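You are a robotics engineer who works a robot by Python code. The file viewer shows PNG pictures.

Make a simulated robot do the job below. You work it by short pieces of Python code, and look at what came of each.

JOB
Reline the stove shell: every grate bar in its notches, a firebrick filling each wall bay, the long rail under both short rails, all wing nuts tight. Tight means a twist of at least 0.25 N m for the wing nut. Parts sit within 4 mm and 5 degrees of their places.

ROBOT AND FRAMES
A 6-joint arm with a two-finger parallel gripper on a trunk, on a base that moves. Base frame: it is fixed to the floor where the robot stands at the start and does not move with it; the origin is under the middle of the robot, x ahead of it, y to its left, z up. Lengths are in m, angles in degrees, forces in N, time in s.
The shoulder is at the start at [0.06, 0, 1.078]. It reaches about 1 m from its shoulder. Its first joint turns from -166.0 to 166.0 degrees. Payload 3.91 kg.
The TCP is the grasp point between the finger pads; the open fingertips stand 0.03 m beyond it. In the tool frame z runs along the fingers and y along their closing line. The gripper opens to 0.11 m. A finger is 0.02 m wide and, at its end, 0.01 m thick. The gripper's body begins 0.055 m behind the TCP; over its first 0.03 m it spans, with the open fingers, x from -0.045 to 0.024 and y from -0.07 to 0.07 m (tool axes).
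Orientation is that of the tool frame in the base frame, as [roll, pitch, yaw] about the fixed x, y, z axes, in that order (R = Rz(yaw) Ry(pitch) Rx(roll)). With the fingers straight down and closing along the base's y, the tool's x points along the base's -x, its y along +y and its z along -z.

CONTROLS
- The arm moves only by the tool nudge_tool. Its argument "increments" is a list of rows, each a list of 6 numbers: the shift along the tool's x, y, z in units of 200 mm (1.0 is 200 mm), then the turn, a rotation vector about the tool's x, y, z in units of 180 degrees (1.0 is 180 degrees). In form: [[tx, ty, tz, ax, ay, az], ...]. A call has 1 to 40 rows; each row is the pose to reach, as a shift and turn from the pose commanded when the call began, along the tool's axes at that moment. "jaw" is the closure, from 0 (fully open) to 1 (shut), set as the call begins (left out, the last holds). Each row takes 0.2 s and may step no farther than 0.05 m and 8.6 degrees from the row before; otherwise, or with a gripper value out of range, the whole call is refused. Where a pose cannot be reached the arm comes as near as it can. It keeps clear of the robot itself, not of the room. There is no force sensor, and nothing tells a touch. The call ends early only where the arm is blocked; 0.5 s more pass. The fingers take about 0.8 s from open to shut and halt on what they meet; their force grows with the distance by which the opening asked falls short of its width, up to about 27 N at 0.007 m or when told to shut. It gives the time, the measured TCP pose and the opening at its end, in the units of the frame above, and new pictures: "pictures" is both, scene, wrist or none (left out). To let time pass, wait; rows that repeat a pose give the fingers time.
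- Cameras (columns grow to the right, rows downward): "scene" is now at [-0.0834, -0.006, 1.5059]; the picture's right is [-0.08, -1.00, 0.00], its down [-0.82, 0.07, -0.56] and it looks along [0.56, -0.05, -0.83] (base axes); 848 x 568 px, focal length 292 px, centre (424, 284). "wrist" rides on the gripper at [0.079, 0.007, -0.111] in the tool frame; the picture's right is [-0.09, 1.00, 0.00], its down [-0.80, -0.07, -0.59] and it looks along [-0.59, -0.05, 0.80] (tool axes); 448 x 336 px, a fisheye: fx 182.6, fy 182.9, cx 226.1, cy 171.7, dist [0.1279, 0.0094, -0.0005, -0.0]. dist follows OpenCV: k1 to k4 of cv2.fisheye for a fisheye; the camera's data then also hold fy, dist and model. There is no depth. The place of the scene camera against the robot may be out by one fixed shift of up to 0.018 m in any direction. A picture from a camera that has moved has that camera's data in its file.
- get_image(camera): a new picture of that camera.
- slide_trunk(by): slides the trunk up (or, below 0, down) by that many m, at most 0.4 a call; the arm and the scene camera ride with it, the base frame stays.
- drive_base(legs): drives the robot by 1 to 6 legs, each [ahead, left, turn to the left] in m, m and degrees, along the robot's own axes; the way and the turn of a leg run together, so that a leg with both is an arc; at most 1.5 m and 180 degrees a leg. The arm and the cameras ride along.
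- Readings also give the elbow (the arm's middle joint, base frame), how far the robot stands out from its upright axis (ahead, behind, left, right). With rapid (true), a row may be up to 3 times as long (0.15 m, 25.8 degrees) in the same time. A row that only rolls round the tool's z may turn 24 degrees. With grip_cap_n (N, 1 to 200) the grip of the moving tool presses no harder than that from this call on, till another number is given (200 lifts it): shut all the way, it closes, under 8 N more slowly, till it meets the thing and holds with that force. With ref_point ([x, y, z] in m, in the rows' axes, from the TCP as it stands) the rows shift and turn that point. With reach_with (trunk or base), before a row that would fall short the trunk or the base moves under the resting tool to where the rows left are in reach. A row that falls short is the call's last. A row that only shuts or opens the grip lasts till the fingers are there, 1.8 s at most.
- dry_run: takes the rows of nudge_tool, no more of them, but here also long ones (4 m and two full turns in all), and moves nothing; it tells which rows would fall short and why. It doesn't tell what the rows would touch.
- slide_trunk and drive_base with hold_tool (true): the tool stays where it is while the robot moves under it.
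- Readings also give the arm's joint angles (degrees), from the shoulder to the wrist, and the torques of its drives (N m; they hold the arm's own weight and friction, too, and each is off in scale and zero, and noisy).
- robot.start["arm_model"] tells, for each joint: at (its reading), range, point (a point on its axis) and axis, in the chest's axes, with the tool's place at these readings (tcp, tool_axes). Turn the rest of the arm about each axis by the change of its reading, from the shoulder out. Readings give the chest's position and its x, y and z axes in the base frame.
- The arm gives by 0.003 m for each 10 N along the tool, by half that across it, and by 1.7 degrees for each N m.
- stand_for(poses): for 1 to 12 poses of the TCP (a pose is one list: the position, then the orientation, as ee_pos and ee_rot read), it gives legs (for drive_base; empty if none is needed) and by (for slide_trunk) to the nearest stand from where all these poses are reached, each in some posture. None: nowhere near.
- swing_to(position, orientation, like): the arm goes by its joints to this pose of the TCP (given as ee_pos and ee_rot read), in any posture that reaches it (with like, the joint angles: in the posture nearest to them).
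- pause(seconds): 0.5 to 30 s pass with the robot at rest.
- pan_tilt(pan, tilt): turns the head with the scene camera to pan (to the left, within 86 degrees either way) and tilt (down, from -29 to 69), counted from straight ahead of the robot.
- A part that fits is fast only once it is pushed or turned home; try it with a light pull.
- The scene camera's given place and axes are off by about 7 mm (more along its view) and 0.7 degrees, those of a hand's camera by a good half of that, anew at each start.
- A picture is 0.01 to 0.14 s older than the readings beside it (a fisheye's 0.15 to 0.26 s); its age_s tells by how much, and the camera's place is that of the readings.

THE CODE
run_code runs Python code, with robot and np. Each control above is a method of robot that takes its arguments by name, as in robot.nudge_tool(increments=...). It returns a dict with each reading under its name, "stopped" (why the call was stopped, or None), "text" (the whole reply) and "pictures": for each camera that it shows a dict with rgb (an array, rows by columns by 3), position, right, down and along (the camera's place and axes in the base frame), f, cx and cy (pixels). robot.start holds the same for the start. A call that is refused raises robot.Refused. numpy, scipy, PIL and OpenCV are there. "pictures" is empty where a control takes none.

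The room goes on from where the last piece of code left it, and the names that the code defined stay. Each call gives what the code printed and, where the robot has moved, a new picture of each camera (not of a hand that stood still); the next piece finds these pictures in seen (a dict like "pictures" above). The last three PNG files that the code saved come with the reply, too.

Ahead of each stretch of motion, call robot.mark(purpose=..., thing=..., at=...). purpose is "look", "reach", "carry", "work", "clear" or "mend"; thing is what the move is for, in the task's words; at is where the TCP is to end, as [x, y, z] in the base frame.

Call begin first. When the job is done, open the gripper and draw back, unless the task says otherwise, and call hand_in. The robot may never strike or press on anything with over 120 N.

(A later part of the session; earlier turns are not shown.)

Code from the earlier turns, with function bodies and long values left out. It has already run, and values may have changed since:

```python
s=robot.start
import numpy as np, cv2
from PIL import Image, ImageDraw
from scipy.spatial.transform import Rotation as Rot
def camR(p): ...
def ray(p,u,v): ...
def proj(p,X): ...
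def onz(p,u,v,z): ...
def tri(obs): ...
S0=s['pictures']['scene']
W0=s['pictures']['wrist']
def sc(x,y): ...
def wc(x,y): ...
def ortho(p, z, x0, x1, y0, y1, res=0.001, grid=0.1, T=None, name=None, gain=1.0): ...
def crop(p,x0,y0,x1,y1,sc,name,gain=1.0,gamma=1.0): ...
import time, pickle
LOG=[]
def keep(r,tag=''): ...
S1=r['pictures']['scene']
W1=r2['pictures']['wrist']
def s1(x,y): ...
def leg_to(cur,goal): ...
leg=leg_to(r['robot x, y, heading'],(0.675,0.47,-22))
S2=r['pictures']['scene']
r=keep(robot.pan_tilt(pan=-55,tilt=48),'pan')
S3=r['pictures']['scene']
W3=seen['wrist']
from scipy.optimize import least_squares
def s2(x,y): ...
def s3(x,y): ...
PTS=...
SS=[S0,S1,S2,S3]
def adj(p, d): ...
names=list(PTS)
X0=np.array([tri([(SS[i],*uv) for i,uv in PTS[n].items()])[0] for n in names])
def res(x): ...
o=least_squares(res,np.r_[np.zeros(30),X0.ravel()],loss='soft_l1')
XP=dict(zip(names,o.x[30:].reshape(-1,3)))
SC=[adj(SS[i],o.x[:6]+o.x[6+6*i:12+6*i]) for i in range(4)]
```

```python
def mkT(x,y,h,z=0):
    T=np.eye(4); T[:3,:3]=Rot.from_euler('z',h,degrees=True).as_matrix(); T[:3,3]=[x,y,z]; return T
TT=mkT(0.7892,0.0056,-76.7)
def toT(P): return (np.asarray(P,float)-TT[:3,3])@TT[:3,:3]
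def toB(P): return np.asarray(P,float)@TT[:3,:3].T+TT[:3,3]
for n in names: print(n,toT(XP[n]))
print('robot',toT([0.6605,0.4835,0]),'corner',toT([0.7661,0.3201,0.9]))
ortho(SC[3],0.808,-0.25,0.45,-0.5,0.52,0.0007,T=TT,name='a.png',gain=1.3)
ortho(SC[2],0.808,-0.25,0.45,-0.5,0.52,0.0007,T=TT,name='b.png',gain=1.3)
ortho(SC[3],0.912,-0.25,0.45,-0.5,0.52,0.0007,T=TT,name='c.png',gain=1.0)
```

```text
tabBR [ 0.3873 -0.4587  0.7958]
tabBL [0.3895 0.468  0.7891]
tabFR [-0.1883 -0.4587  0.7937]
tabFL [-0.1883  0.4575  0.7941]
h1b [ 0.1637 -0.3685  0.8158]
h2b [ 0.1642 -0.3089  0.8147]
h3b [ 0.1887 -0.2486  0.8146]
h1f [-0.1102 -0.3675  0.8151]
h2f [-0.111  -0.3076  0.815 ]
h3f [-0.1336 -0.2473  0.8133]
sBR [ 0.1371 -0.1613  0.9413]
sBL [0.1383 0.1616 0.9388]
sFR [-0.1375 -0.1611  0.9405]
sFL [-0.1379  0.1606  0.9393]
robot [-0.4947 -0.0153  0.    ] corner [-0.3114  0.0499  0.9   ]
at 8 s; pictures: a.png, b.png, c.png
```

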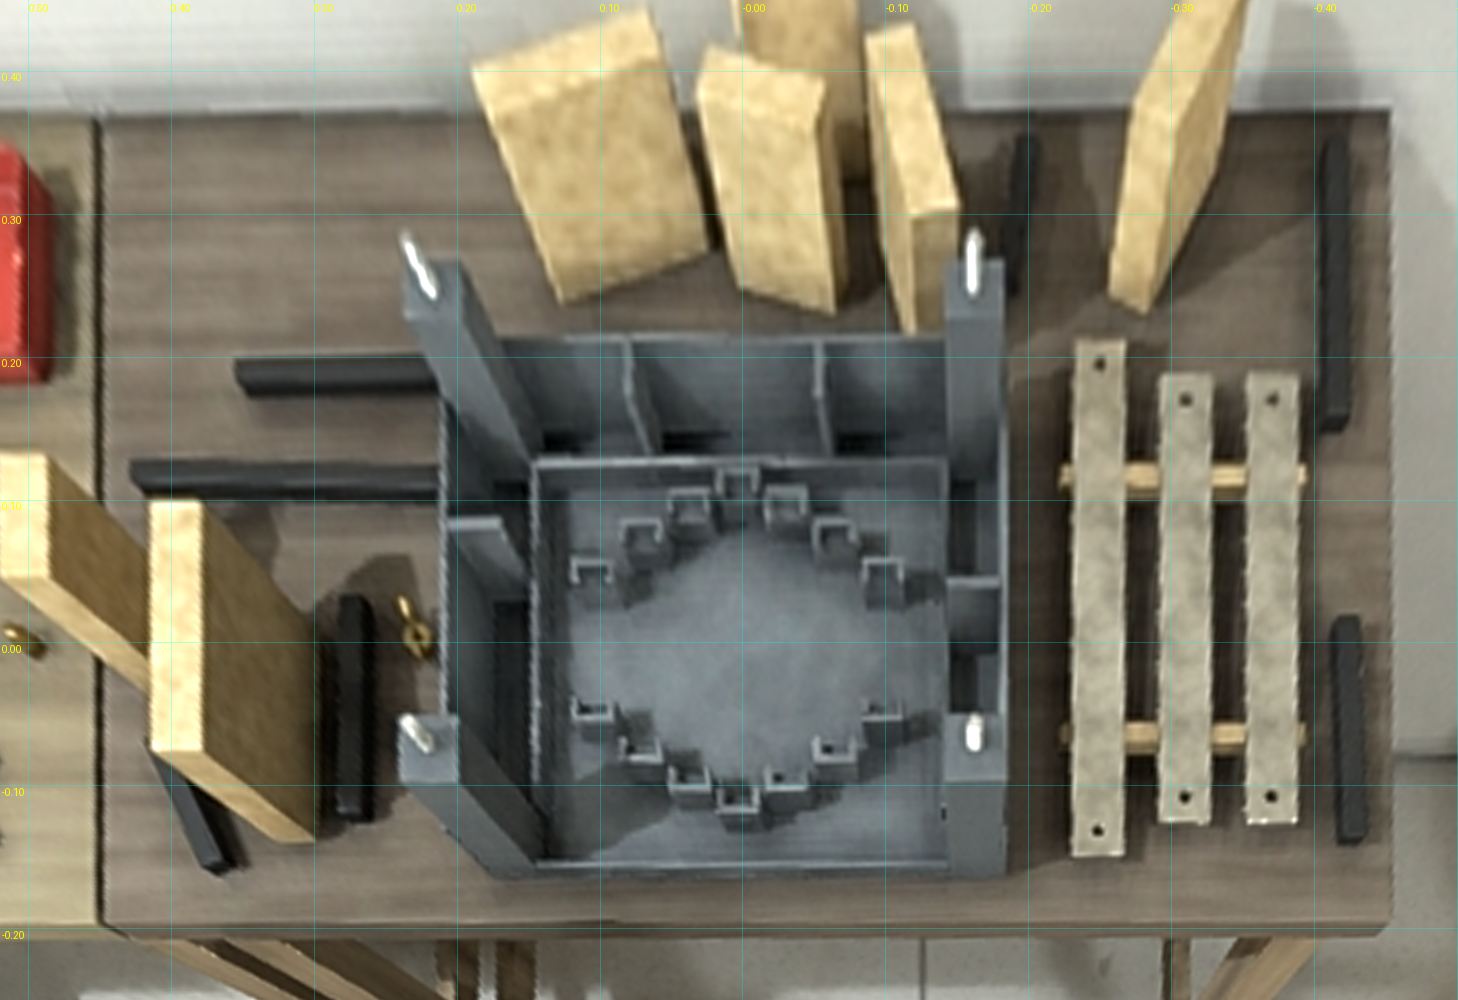

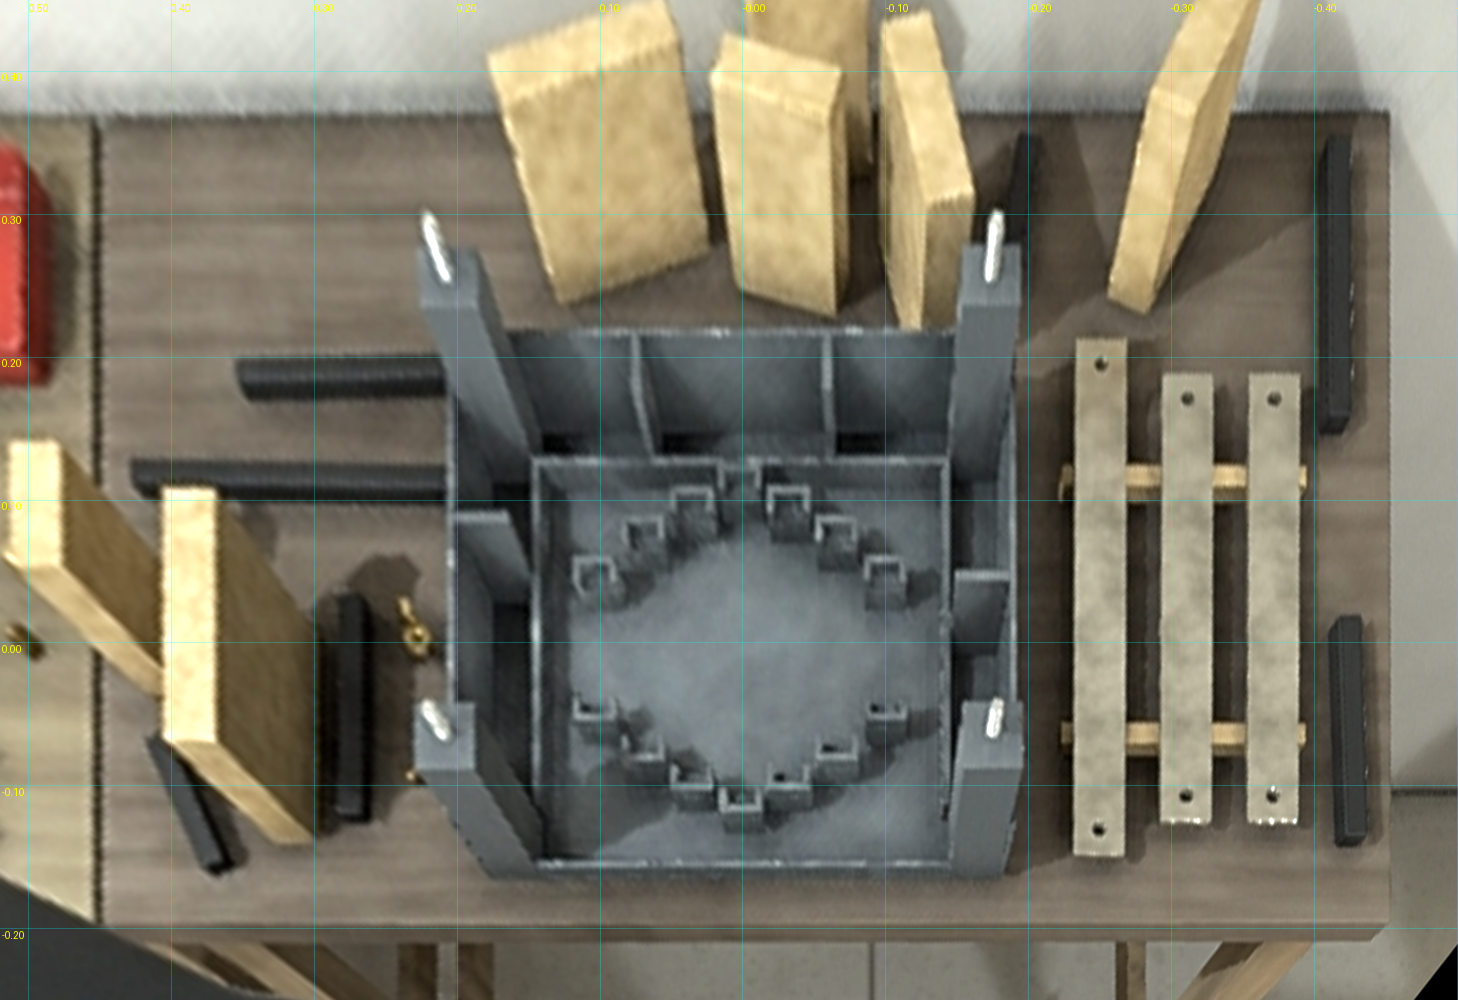

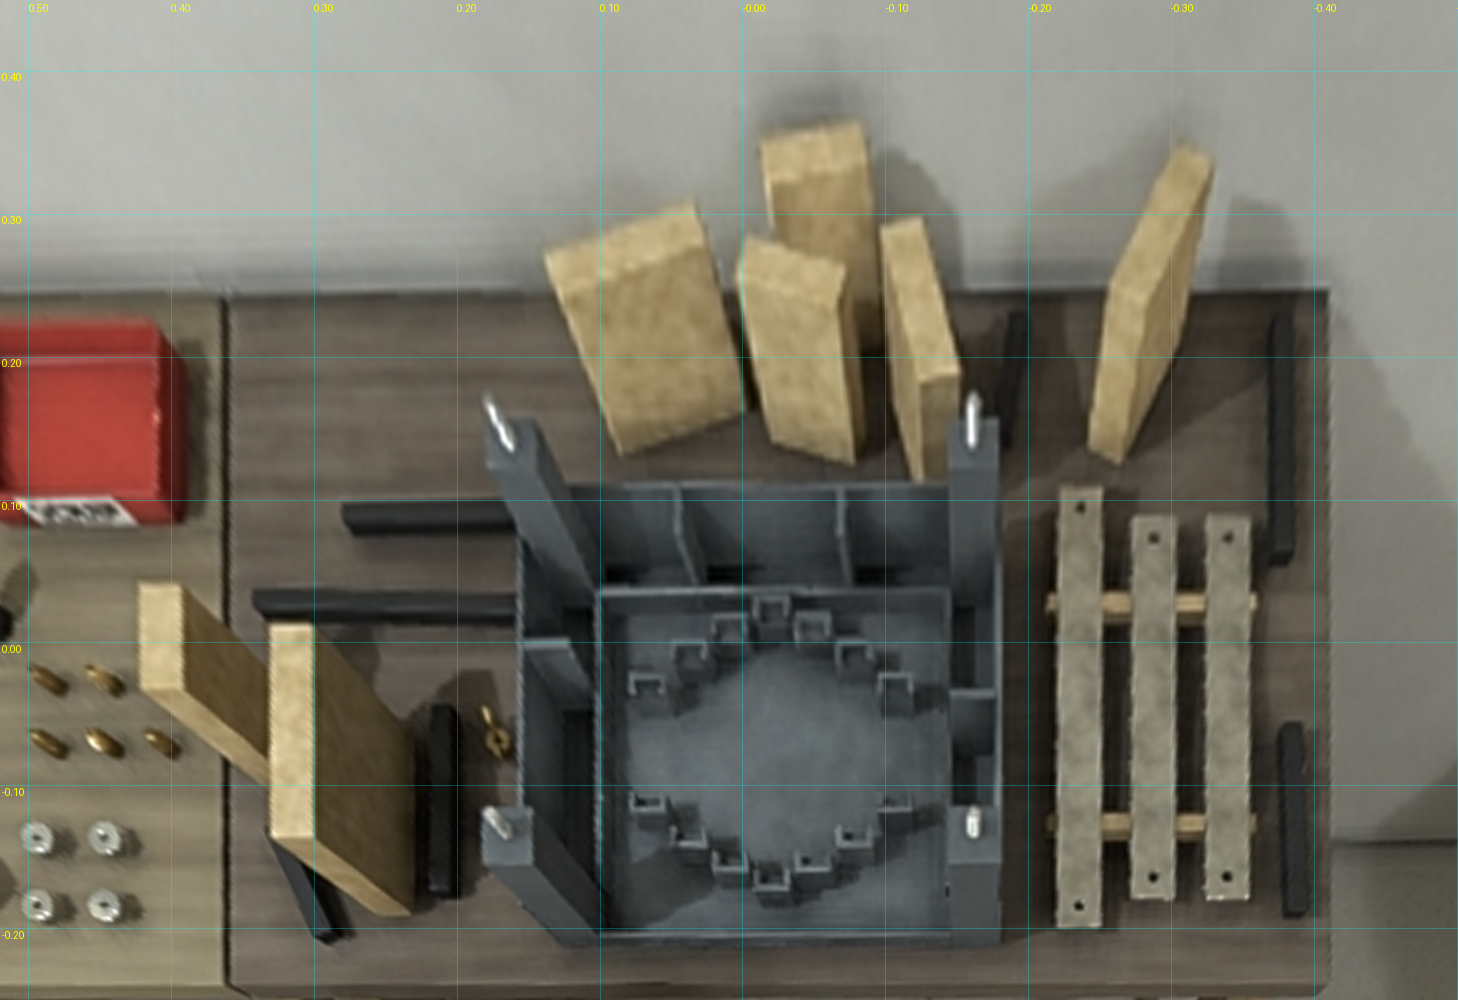

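```python
for i,uv in [(0,(510,363)),(0,(560,465)),(0,(610,565)),(1,(580,355)),(1,(702,550)),(3,(560,348)),(3,(660,350)),(2,(720,497)),(2,(790,566))]:
    print(i,toT(onz(SC[i],*uv,0.0)))
# wrist camera in tool frame
Rt=Rot.from_euler('xyz',s['ee_rot'],degrees=True).as_matrix()
WT=dict(W0); WT['position']=Rt.T@(W0['position']-np.array(s['ee_pos']))
for k in('right','down','along'): WT[k]=Rt.T@W0[k]
print({k:v for k,v in WT.items() if k!='rgb'})
for n,uv in [('hL',(62,285)),('hR',(402,272)),('hL2',(92,230)),('hR2',(368,218)),('pL',(104,192)),('pR',(356,179)),('tipL',(160,137)),('tipR',(296,126))]:
    o_,d=ray(WT,*uv)
    print(n,[o_+d*(x-o_[0])/d[0] for x in (0.01,0.024,0.03)])
crop(W0,0,0,448,336,3,'a.png',gamma=0.6)
crop(S1,130,0,330,200,5,'b.png',gamma=0.7)
```

```text
0 [ 0.3943 -0.4993  0.    ]
0 [ 0.3925 -0.9775  0.    ]
0 [ 0.3947 -1.3145  0.    ]
1 [ 0.4027 -0.4831  0.    ]
1 [ 0.3952 -1.295   0.    ]
3 [ 0.3897 -0.9174  0.    ]
3 [ 0.393  -1.4916  0.    ]
2 [ 0.3955 -0.8869  0.    ]
2 [ 0.3791 -1.1397 -0.    ]
{'position': array([ 0.0786,  0.0042, -0.1107]), 'right': array([-0.0886,  0.996 ,  0.0012]), 'down': array([-0.8016, -0.0706, -0.5937]), 'along': array([-0.5912, -0.0536,  0.8047]), 'f': 182.6, 'cx': 226.1, 'cy': 171.7, 'fy': 182.9, 'dist': array([ 0.1279,  0.0094, -0.0005, -0.    ]), 'model': 'fisheye', 'age_s': 0.225}
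hL [array([ 0.01  , -0.0738, -0.0919]), array([ 0.024 , -0.0579, -0.0958]), array([ 0.03  , -0.0511, -0.0974])]
hR [array([ 0.01  ,  0.0669, -0.0912]), array([ 0.024 ,  0.0541, -0.0952]), array([ 0.03  ,  0.0486, -0.0969])]
hL2 [array([ 0.01  , -0.0739, -0.0612]), array([ 0.024 , -0.058 , -0.0713]), array([ 0.03  , -0.0511, -0.0756])]
hR2 [array([ 0.01  ,  0.0666, -0.0629]), array([ 0.024 ,  0.0538, -0.0727]), array([ 0.03  ,  0.0484, -0.0769])]
pL [array([ 0.01  , -0.0835, -0.0303]), array([ 0.024 , -0.0656, -0.0467]), array([ 0.03  , -0.058 , -0.0538])]
pR [array([ 0.01  ,  0.0765, -0.0341]), array([ 0.024 ,  0.0617, -0.0497]), array([ 0.03  ,  0.0554, -0.0564])]
tipL [array([ 0.01  , -0.0666,  0.047 ]), array([ 0.024 , -0.0521,  0.0148]), array([ 0.03  , -0.0459,  0.001 ])]
tipR [array([0.01  , 0.0639, 0.0471]), array([0.024 , 0.0517, 0.0149]), array([0.03  , 0.0465, 0.0011])]
at 8 s; pictures: a.png, b.png
```

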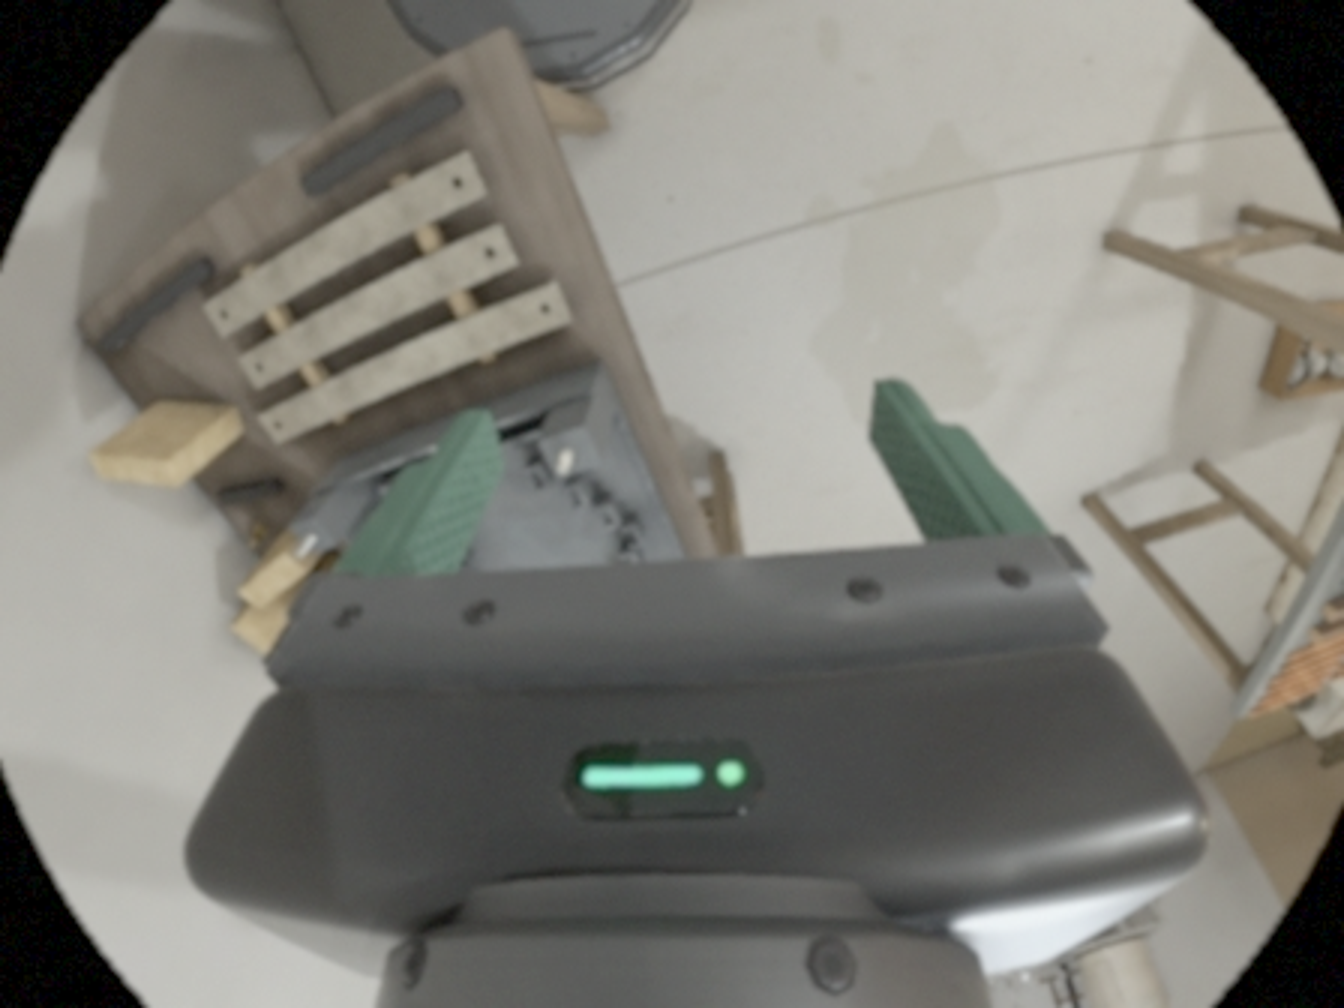

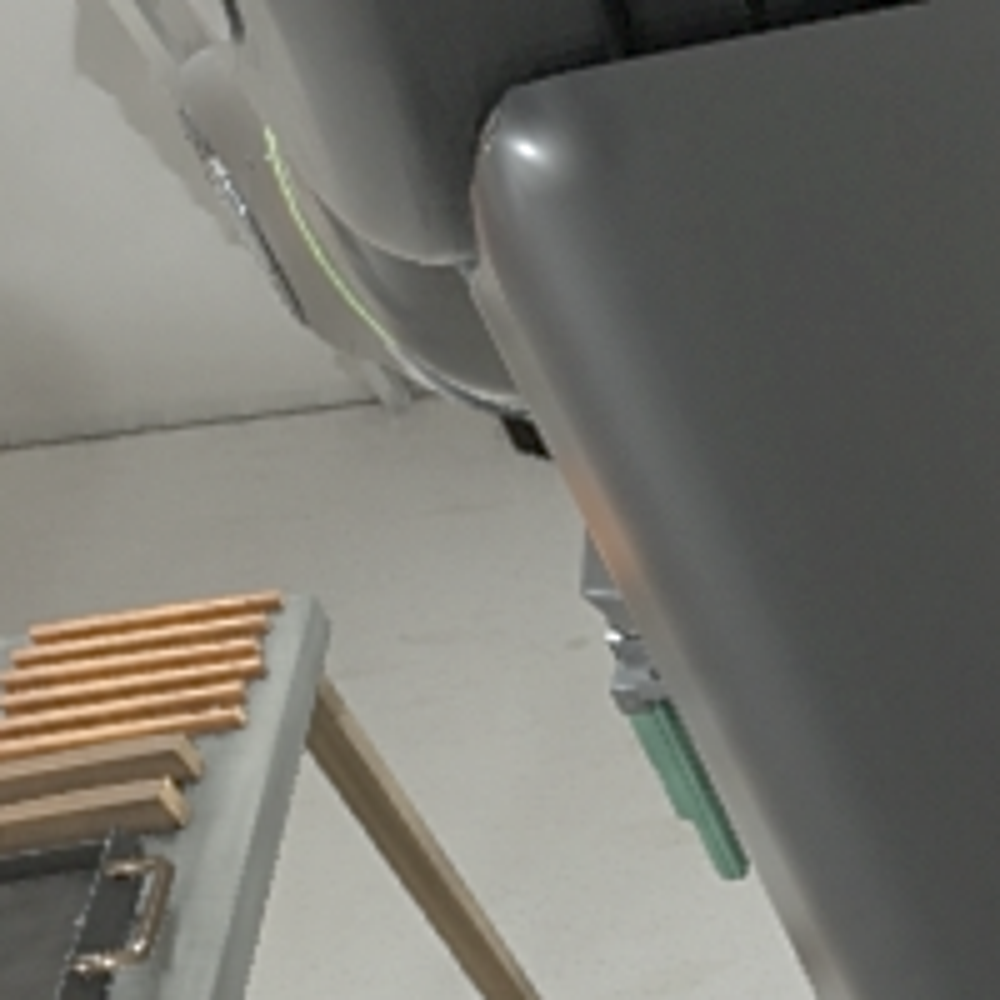

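```python
def poseT(pos,rot):
    T=np.eye(4); T[:3,:3]=Rot.from_euler('xyz',rot,degrees=True).as_matrix(); T[:3,3]=pos; return T
def camT(p):
    T=np.eye(4); T[:3,:3]=camR(p).T; T[:3,3]=p['position']; return T
inv=np.linalg.inv
for W,rr in [(W0,s),(W1,LOG[2]['r']),(W3,r)]:
    M=inv(poseT(rr['ee_pos'],rr['ee_rot']))@camT(W); print(M[:3,3],Rot.from_matrix(M[:3,:3]).as_rotvec(degrees=True))
for i in range(3):
    g=robot.get_image(camera='wrist'); p=g['pictures']['wrist']; print(list(g.keys()),p['position'],p['along'],p['age_s'],np.std(p['rgb'].astype(float)-W3['rgb']))
d=robot.dry_run(increments=[[0,0,0.1,0,0,0]]); print(d)
AM=s['arm_model']
def fk(q):
    T=np.eye(4)
    for i in range(7):
        a=np.array(AM['axis'][i]); 
        if np.linalg.norm(a)<.5: continue
        a=a/np.linalg.norm(a); p=np.array(AM['point'][i]); R=Rot.from_rotvec(a*np.radians(q[i]-AM['at'][i])).as_matrix()
        M=np.eye(4); M[:3,:3]=R; M[:3,3]=p-R@p; T=T@M
    E=np.eye(4); E[:3,:3]=np.array(AM['tool_axes']).T; E[:3,3]=AM['tcp']
    return T@E
print(fk(AM['at']))
```

```text
[ 0.0786  0.0042 -0.1107] [-27.4963 -30.1628  91.5215]
[ 0.0804  0.0052 -0.1109] [-27.6489 -30.175   91.5157]
[ 0.079   0.0055 -0.1095] [-27.6944 -30.1313  91.5034]
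['stopped', 'text', 'taken', 'pictures'] [1.092  0.5356 1.2757] [ 0.5359 -0.2559 -0.8045] 0.216 1.3509917915971152
['stopped', 'text', 'taken', 'pictures'] [1.092  0.5356 1.2757] [ 0.5359 -0.2559 -0.8045] 0.216 1.24472678013182
['stopped', 'text', 'taken', 'pictures'] [1.092  0.5356 1.2757] [ 0.5359 -0.2559 -0.8045] 0.216 1.46823944006324
{'stopped': None, 'text': 'every row is in reach', 'every row is in reach': '', 'pictures': {}}
[[-1.      0.      0.0006  0.4639]
 [ 0.      1.      0.0006  0.1915]
 [-0.0006  0.0006 -1.      0.0889]
 [ 0.      0.      0.      1.    ]]
at 8 s; pictures: scene, wrist
```

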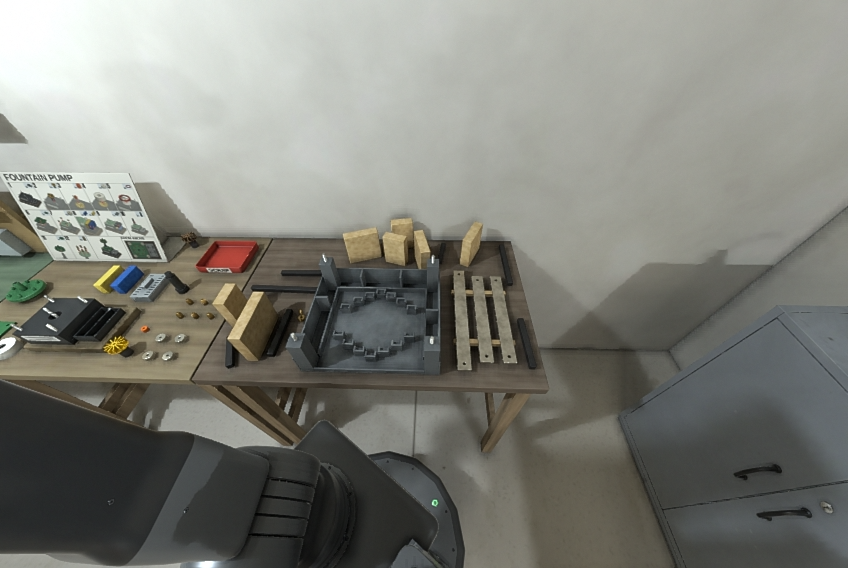

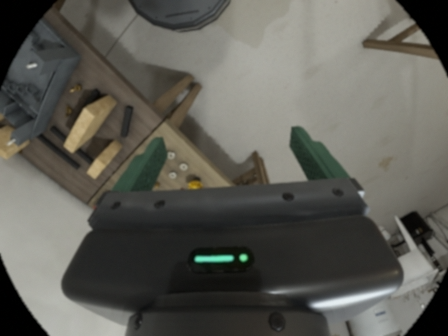

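```python
g=toB([-0.43,-0.03,0]); leg=leg_to((0.6605,0.4835,-20.35),(g[0],g[1],-76.7)); print(leg)
robot.mark(purpose='reach',thing='stove shell',at=list(map(float,toB([0.035,0.164,1.165]))))
r=keep(robot.drive_base(legs=[leg]),'leg3')
r=keep(robot.pan_tilt(pan=0,tilt=52),'pan'); print(r['text'])
def snap(cam='wrist',n=6):
    ps=[robot.get_image(camera=cam)['pictures'][cam] for i in range(n)]
    p=dict(ps[-1]); f=np.mean([q['rgb'].astype(np.float32) for q in ps],0); p['rgb']=np.clip(f+.5,0,255).astype(np.uint8); p['f32']=f
    return p
W4=snap(); S4=snap('scene',3); R4=r
print(toT(r['chest position']),toT(r['ee_pos']))
crop(W4,0,0,448,220,3,'a.png',gamma=0.8)
```

```text
[0.05216418622832364, -0.04529968451475244, -56.35]
time: 12.7
ee_pos: [0.9562, 0.0082, 1.1658]
ee_rot: [-179.9, 0.0, 103.4]
grip_width: 0.11
joint angles: [-33.8, 20.4, 0.0, 82.1, 0.0, 77.5, 33.8]
joint torques: [-0.01, -16.85, -1.33, -9.88, -1.09, -0.17, -0.02]
elbow: [0.751, 0.2881, 1.4996]
trunk travel left (down, up): [-0.493, 0.047]
robot x, y, heading: [0.6609, 0.414, -76.9]
stands out: [0.516, 0.28, 0.299, 0.28]
chest position: [0.6621, 0.417, 1.078]
chest axes: [[0.2293, -0.9733, -0.0006], [0.9733, 0.2293, -0.0007], [0.0008, -0.0005, 1.0]]
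head pan, tilt: [-0.1, 52.1]
[-0.4296 -0.029   1.078 ] [0.0359 0.1631 1.1658]
at 13 s; pictures: scene, wrist, a.png
```

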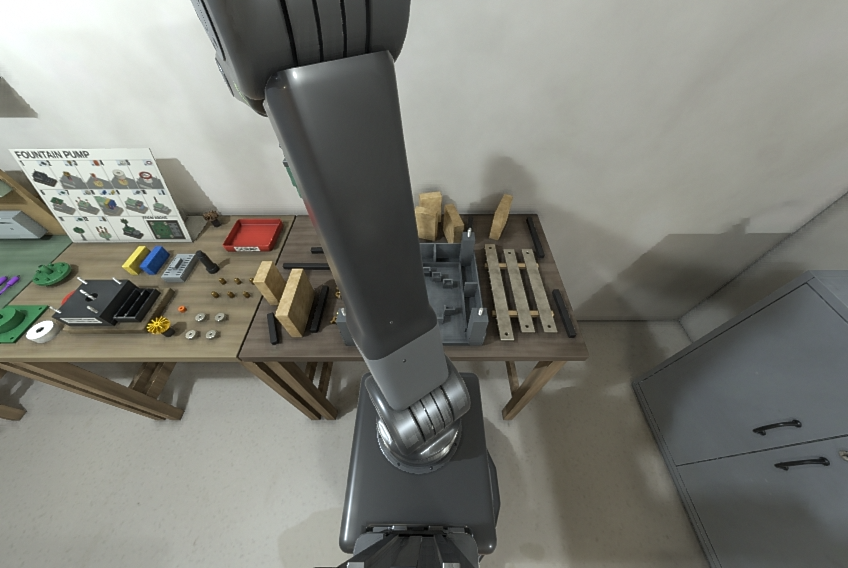

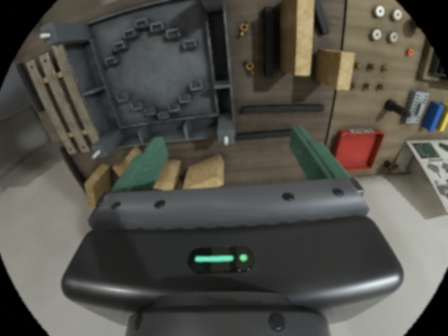

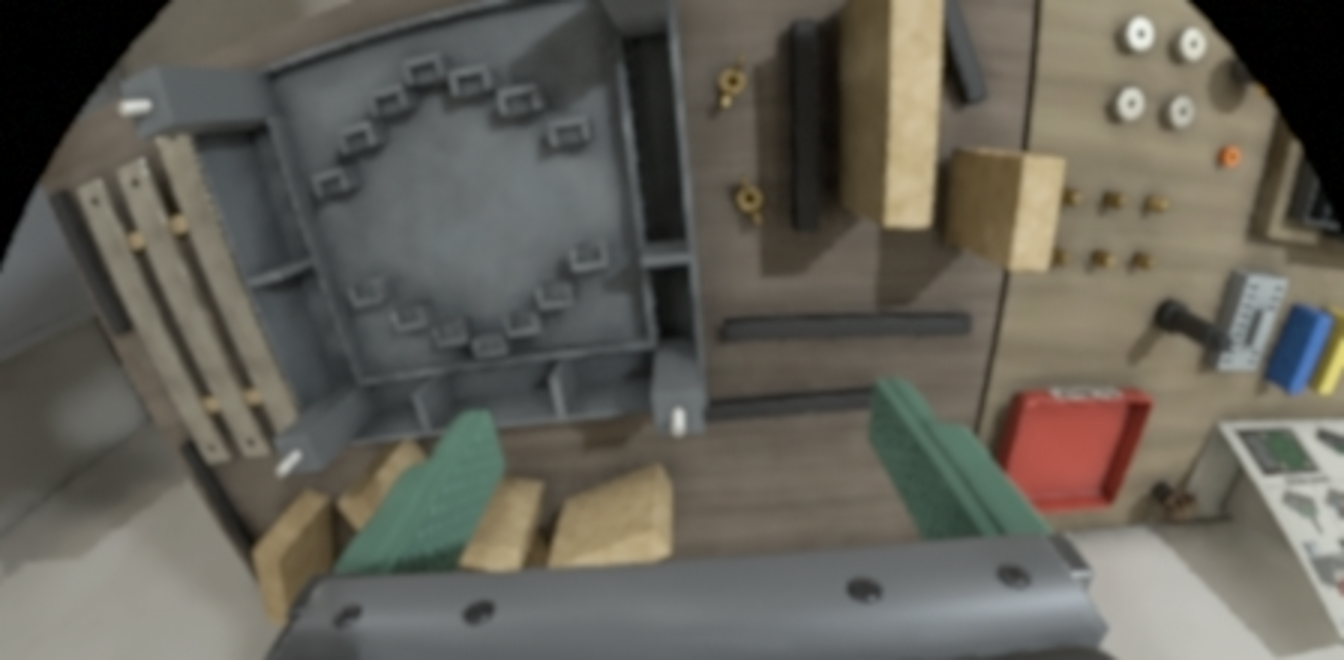

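```python
import os,importlib.util,shutil
print(os.cpu_count(),[m for m in('numba','torch','jax','skimage','matplotlib','sklearn') if importlib.util.find_spec(m)],shutil.which('gcc'),cv2.__version__)
lib3=r'''
def camToT(p):
    q=dict(p); R=TT[:3,:3]
    q['position']=toT(p['position'])
    for k in('right','down','along'): q[k]=R.T@np.array(p[k])
    if 'f32' not in q: q['f32']=q['rgb'].astype(np.float32)
    return q
def sharp(p,sig=1.0,k=0.01):
    f=p['f32']; H,W=f.shape[:2]; pad=16
    g=cv2.copyMakeBorder(f,pad,pad,pad,pad,cv2.BORDER_REFLECT)
    fy=np.fft.fftfreq(g.shape[0])[:,None]; fx=np.fft.rfftfreq(g.shape[1])[None]
    Hh=np.exp(-2*np.pi**2*sig**2*(fx**2+fy**2)); Wn=Hh*(1+k)/(Hh**2+k)
    o=np.fft.irfft2(np.fft.rfft2(g,axes=(0,1))*Wn[...,None],s=g.shape[:2],axes=(0,1))[pad:-pad,pad:-pad]
    q=dict(p); q['rgb']=np.clip(o,0,255).astype(np.uint8); q['f32']=o.astype(np.float32); return q
'''
open('lib2.py','w').write(lib3); exec(lib3)
V={}  # views in T frame (raw poses)
for n,p in dict(S0=S0,S1=S1,S2=S2,S3=S3,S4=S4,W0=W0,W1=W1,W3=W3,W4=W4).items(): V[n]=camToT(p)
ortho(sharp(V['W4'],1.1,0.004),0.82,-0.2,0.25,-0.25,0.47,0.0005,grid=0.05,name='a.png',gain=1.5)
crop(sharp(V['W4'],1.1,0.004),0,0,448,220,3,'b.png',gamma=0.8)
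```

```text
2 [] None 4.12.0
at 13 s; pictures: a.png, b.png
```

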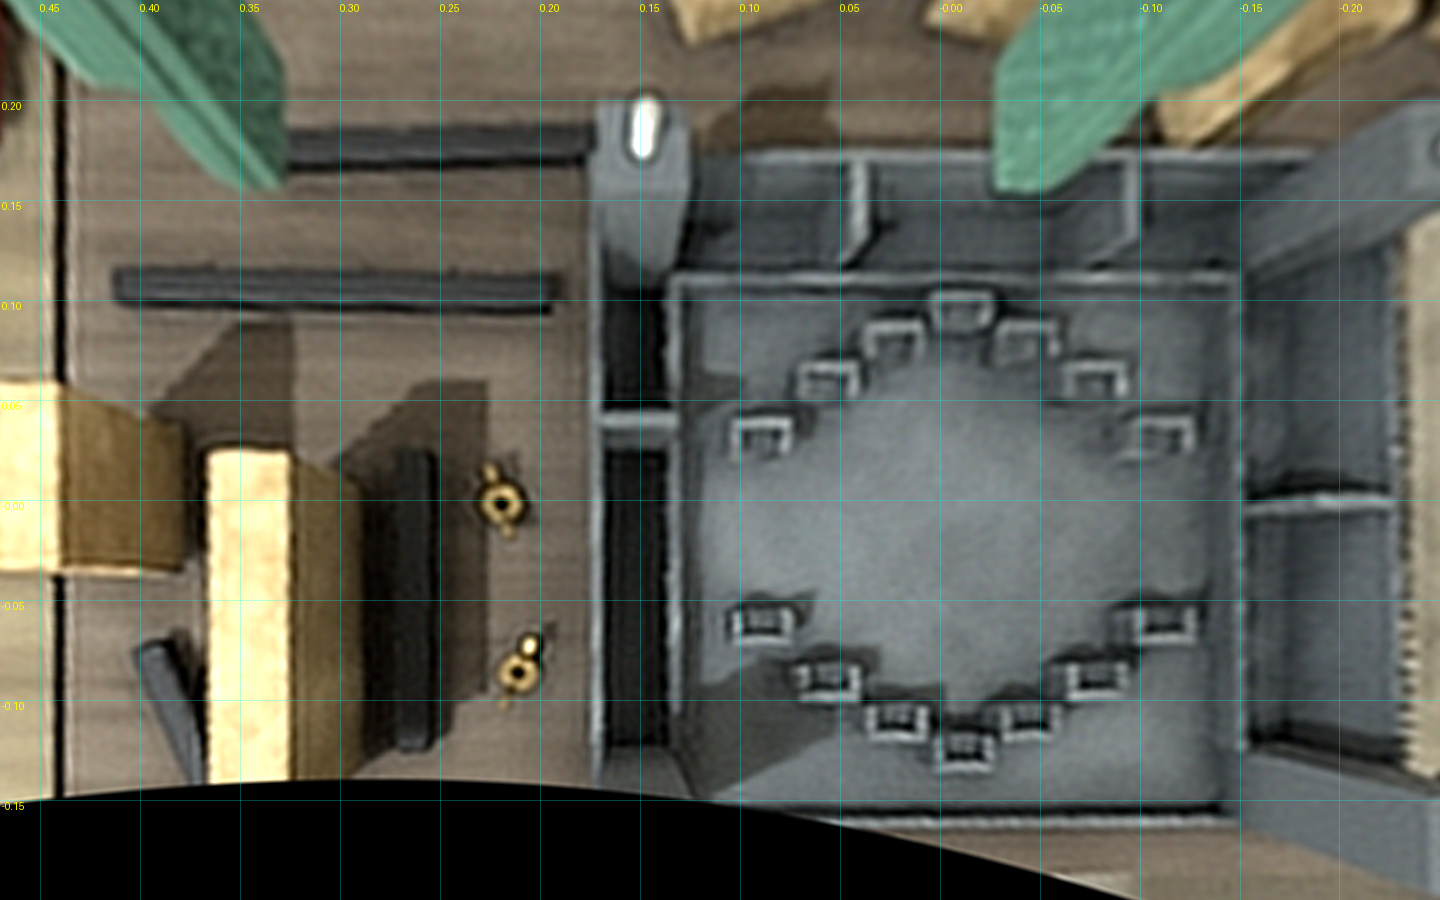

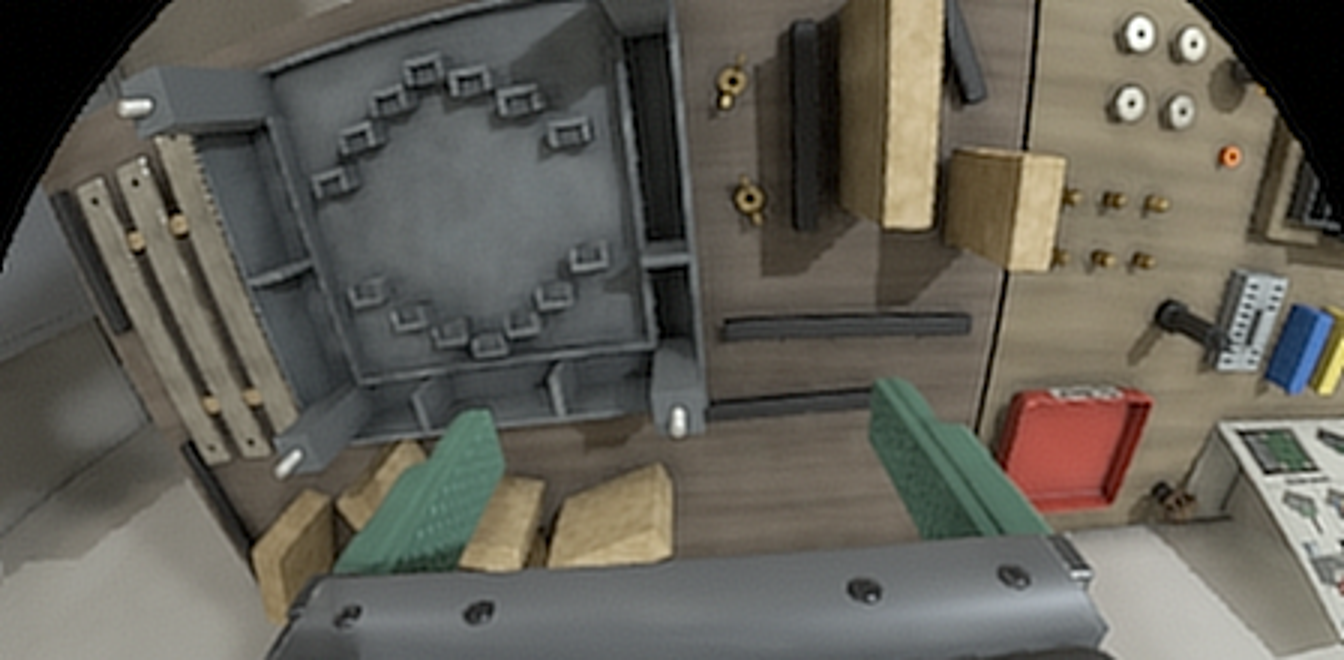

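```python
lib4=r'''
from scipy.spatial.transform import Slerp
inv=np.linalg.inv
def P(x,y,z,yaw=180.,pitch=0.,roll=0.):
    # tool pose in T frame; yaw = direction of tool +x (camera side); pitch about tool y, roll about tool x
    T=np.eye(4); T[:3,:3]=(Rot.from_euler('z',yaw,degrees=True)*Rot.from_euler('x',180,degrees=True)*Rot.from_euler('y',pitch,degrees=True)*Rot.from_euler('x',roll,degrees=True)).as_matrix(); T[:3,3]=[x,y,z]; return T
def unP(T):
    e=Rot.from_matrix(T[:3,:3]).as_euler('ZYX',degrees=True)
    return np.array([*T[:3,3],e[0]%360,-e[1],(e[2]%360)-180])
def sh(T,dx=0,dy=0,dz=0):
    T=T.copy(); T[:3,3]+=[dx,dy,dz]; return T
def interp(A,B,t):
    T=np.eye(4); T[:3,3]=A[:3,3]*(1-t)+B[:3,3]*t
    rv=Rot.from_matrix(A[:3,:3].T@B[:3,:3]).as_rotvec(); T[:3,:3]=A[:3,:3]@Rot.from_rotvec(rv*t).as_matrix(); return T
def dist(A,B): return np.linalg.norm(A[:3,3]-B[:3,3]),np.degrees(Rot.from_matrix(A[:3,:3].T@B[:3,:3]).magnitude())
def plan(A,wps,step=0.045,astep=8.0,blend=0.03,ease=True):
    # wps: poses or (pose, step); corners rounded within blend
    K=[A]+[w[0] if isinstance(w,tuple) else w for w in wps]; st=[w[1] if isinstance(w,tuple) else step for w in wps]
    dense=[A]; ds=[]
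    n=len(K)-1; L=[max(dist(K[i],K[i+1])[0],1e-6) for i in range(n)]
    for i in range(n):
        t0=0 if i==0 else min(0.45,min(blend,0.45*L[i-1])/L[i]); t1=1 if i==n-1 else 1-min(0.45,min(blend,0.45*L[i+1])/L[i])
        for t in np.linspace(t0,t1,30)[1:]: dense.append(interp(K[i],K[i+1],t)); ds.append(st[i])
        if i<n-1:
            a=dense[-1]; c=interp(K[i+1],K[i+2],min(0.45,min(blend,0.45*L[i])/L[i+1]))
            for t in np.linspace(0,1,14)[1:]: dense.append(interp(interp(a,K[i+1],t),interp(K[i+1],c,t),t)); ds.append(st[i]*(1-t)+st[i+1]*t)
    c=[0]
    for i in range(len(dense)-1):
        d,a=dist(dense[i],dense[i+1]); c.append(c[-1]+max(d/ds[i],a/astep,1e-9))
    c=np.array(c); tot=c[-1]
    if ease and tot>1.2:
        m=int(np.ceil(tot+1.0)); w=np.ones(m); w[0]=.55; w[-1]=.45
    else:
        m=max(1,int(np.ceil(tot))); w=np.ones(m)
    ss=np.cumsum(w)/w.sum()*tot; out=[]
    for s_ in ss:
        j=min(max(np.searchsorted(c,s_),1),len(c)-1); out.append(interp(dense[j-1],dense[j],min(1,(s_-c[j-1])/(c[j]-c[j-1]))))
    return out
def rows_of(A,poses):
    out=[]
    for T in poses:
        D=inv(A)@T; out.append([float(v) for v in np.r_[D[:3,3]/0.2,Rot.from_matrix(D[:3,:3]).as_rotvec()/np.pi]])
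    return out
def jaw_of(w): return float(np.clip(1-w/0.11,0,1))
def measT(r): return inv(TT)@poseT(r['ee_pos'],r['ee_rot'])
HIST=globals().get('HIST',[])
def run(poses,w=None,quiet=False,**kw):
    global CMD,LAST
    if w is not None: kw['jaw']=jaw_of(w)
    while poses:
        ch=poses[:40]
        # keep each call's turn under 170 deg
        for i,T in enumerate(ch):
            if dist(CMD,T)[1]>175: ch=ch[:i]; break
        r=robot.nudge_tool(increments=rows_of(CMD,ch),**kw); CMD=ch[-1].copy(); poses=poses[len(ch):]; LAST=r
        HIST.append(dict(cmd=CMD.copy(),r={k:v for k,v in r.items() if k not in('pictures','text')}))
        if r['stopped']: print('STOPPED',r['stopped']); print(r['text']); raise RuntimeError('stopped')
    if not quiet: rep()
    return r
def rep():
    r=LAST; M=measT(r); e=M[:3,3]-CMD[:3,3]; a=Rot.from_matrix(M[:3,:3]@CMD[:3,:3].T).as_rotvec(degrees=True)
    print('t%.1f cmd'%r['time'],unP(CMD).round(4),'err mm',(e*1000).round(1),'deg',a.round(2),'w',r['grip_width'],'q',r['joint angles'],'tq',r['joint torques'])
def move(wps,w=None,step=0.045,astep=8.0,blend=0.03,ease=True,**kw):
    if not isinstance(wps,list): wps=[wps]
    return run(plan(CMD,wps,step,astep,blend,ease),w,**kw)
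def dry(wps,**k):
    if not isinstance(wps,list): wps=[wps]
    ps=plan(CMD,wps,**k); ps=ps[::-1][::int(np.ceil(len(ps)/40))][::-1]
    return robot.dry_run(increments=rows_of(CMD,ps))['text']
def mark(purpose,thing,T): robot.mark(purpose=purpose,thing=thing,at=[float(v) for v in toB(T[:3,3])])
def snap(cam='wrist',n=6):
    ps=[robot.get_image(camera=cam)['pictures'][cam] for i in range(n)]
    p=dict(ps[-1]); f=np.mean([q['rgb'].astype(np.float32) for q in ps],0); p['rgb']=np.clip(f+.5,0,255).astype(np.uint8); p['f32']=f
    return p
def look(name,cam='wrist',n=6):
    p=camToT(snap(cam,n)); p['cmd']=CMD.copy(); p['meas']=measT(LAST); p['w']=LAST['grip_width']; p['q']=LAST['joint angles']; V[name]=p; return p
'''
open('lib3.py','w').write(lib4); exec(lib4)
CMD=P(0.0355,0.1635,1.1657,180.05); LAST=R4
V['W4'].update(cmd=CMD.copy(),meas=measT(R4),w=0.11)
print(unP(measT(R4)))
A=P(0.075,0.235,1.075,135); B=P(0.108,0.305,0.985,90)
print(dry([A,B]))
mark('reach','grate bar',B)
t0=time.time()
move(A,w=0.04); look('W5'); print(time.time()-t0)
move(B); look('W6'); print(LAST['time'])
crop(sharp(V['W5'],1.1,0.004),0,0,448,200,3,'a.png',gamma=0.8)
crop(sharp(V['W6'],1.1,0.004),0,0,448,200,3,'b.png',gamma=0.8)
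```

```text
[  0.0359   0.1631   1.1658 180.1     -0.       0.1   ]
every row is in reach
t15.1 cmd [  0.075   0.235   1.075 135.     -0.      0.   ] err mm [-2.9 -0.7  0.6] deg [-0.   0.  -0.3] w 0.04 q [-38.2, 33.5, 0.0, 78.7, 0.0, 67.7, 83.3] tq [-0.18, -21.45, -1.1, -9.36, -1.04, -0.12, -0.05]
3.2138524055480957
t17.1 cmd [ 0.108  0.305  0.985 90.    -0.     0.   ] err mm [ 2.2 -2.8  0.4] deg [-0.3  0.1 -0.1] w 0.04 q [-41.2, 47.7, 0.0, 70.3, -0.1, 62.1, 131.3] tq [0.33, -25.99, -1.3, -8.92, -1.04, -0.23, -0.03]
17.1
at 17 s; pictures: scene, wrist, a.png, b.png
```

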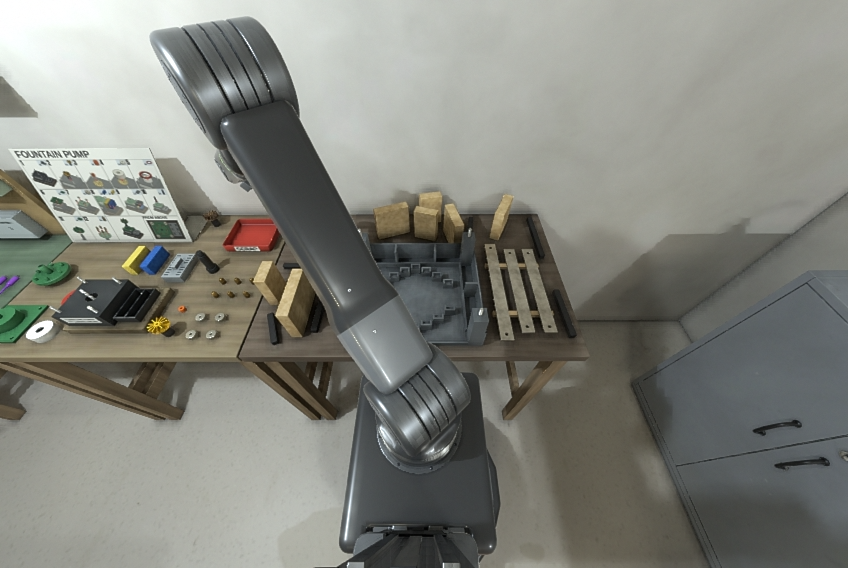

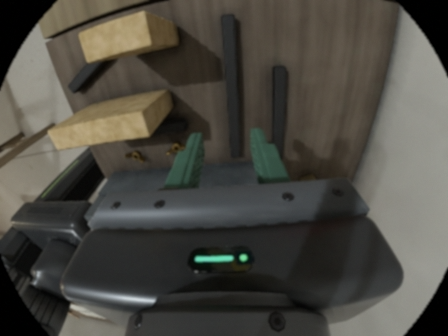

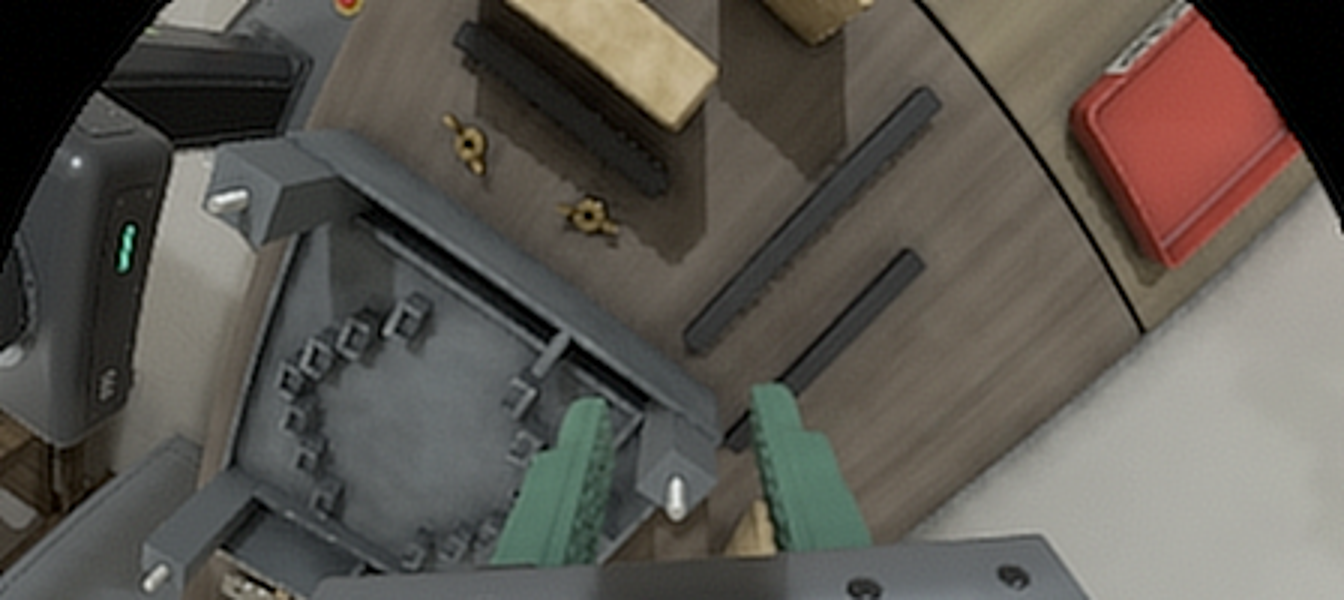

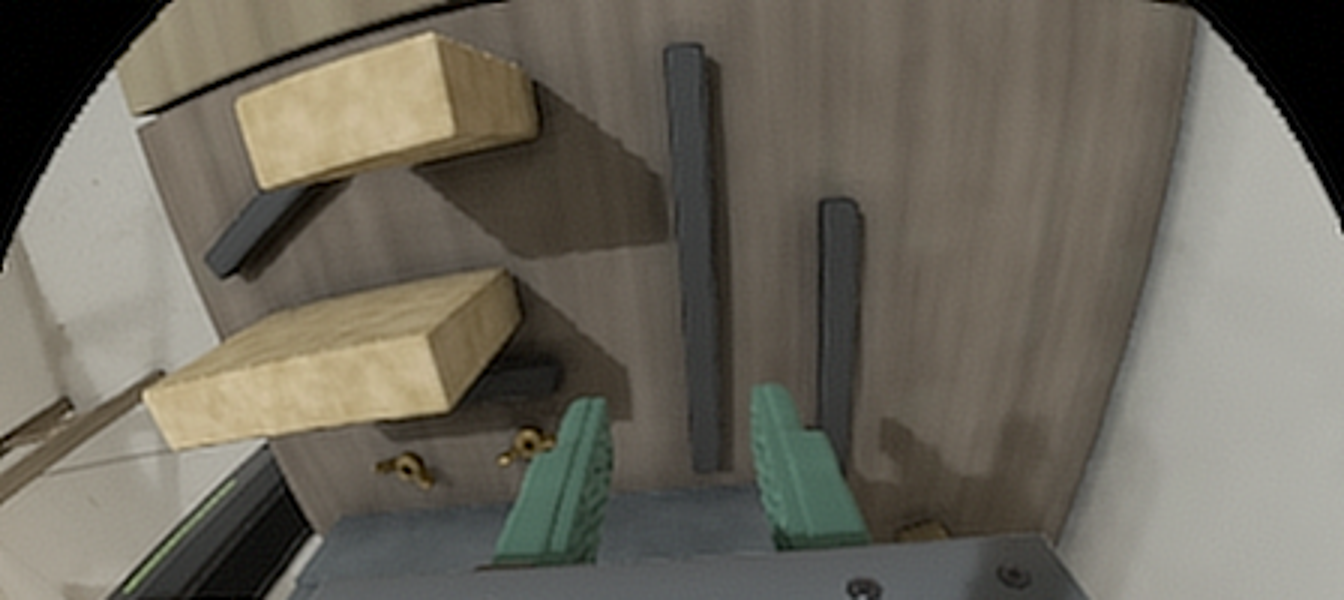

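```python
def vec(M): return np.r_[M[:3,3]*1000,Rot.from_matrix(M[:3,:3]).as_rotvec(degrees=True)].round(2)
M0=inv(V['W4']['meas'])@camT(V['W4'])
for n in('W4','W5','W6'):
    p=V[n]; print(n,'meas->cam',vec(inv(p['meas'])@camT(p)),'cmd->cam',vec(inv(p['cmd'])@camT(p)))
def chestT(r):
    T=np.eye(4); T[:3,:3]=np.array(r['chest axes']).T; T[:3,3]=r['chest position']; return inv(TT)@T
for r_,c in [(R4,V['W4']['cmd'])]+[(h['r'],h['cmd']) for h in HIST]:
    F=chestT(R4)@fk(r_['joint angles']); print('chest',vec(chestT(r_)),'fk-cmd',((F-c)[:3,3]*1000).round(1),'meas-cmd',((measT(r_)-c)[:3,3]*1000).round(1),r_['robot x, y, heading'],r_['trunk travel left (down, up)'])
```

```text
W4 meas->cam [  77.55    6.97 -111.01  -27.52  -30.16   91.6 ] cmd->cam [  77.17    6.72 -111.1   -27.46  -30.22   91.52]
W5 meas->cam [  78.21    7.97 -110.9   -27.74  -30.14   91.35] cmd->cam [  79.69    5.85 -111.5   -27.68  -30.23   91.64]
W6 meas->cam [  80.03    6.9  -110.33  -27.52  -30.06   91.41] cmd->cam [  77.76    9.4  -110.3   -27.67  -30.39   91.42]
chest [-429.61  -29.05 1078.     -0.04    0.04   -0.04] fk-cmd [-0.7 -0.9  1.2] meas-cmd [ 0.4 -0.4  0.1] [0.6609, 0.414, -76.9] [-0.493, 0.047]
chest [-429.42  -28.68 1078.1    -0.05    0.05   -0.04] fk-cmd [-3.7 -0.7  2. ] meas-cmd [-2.9 -0.7  0.6] [0.6609, 0.414, -76.9] [-0.493, 0.047]
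chest [-428.49  -29.11 1078.1    -0.08    0.07   -0.04] fk-cmd [ 0.3 -3.4  1.5] meas-cmd [ 2.2 -2.8  0.4] [0.6609, 0.414, -76.9] [-0.493, 0.047]
at 17 s; pictures: none, as the robot has not moved
```

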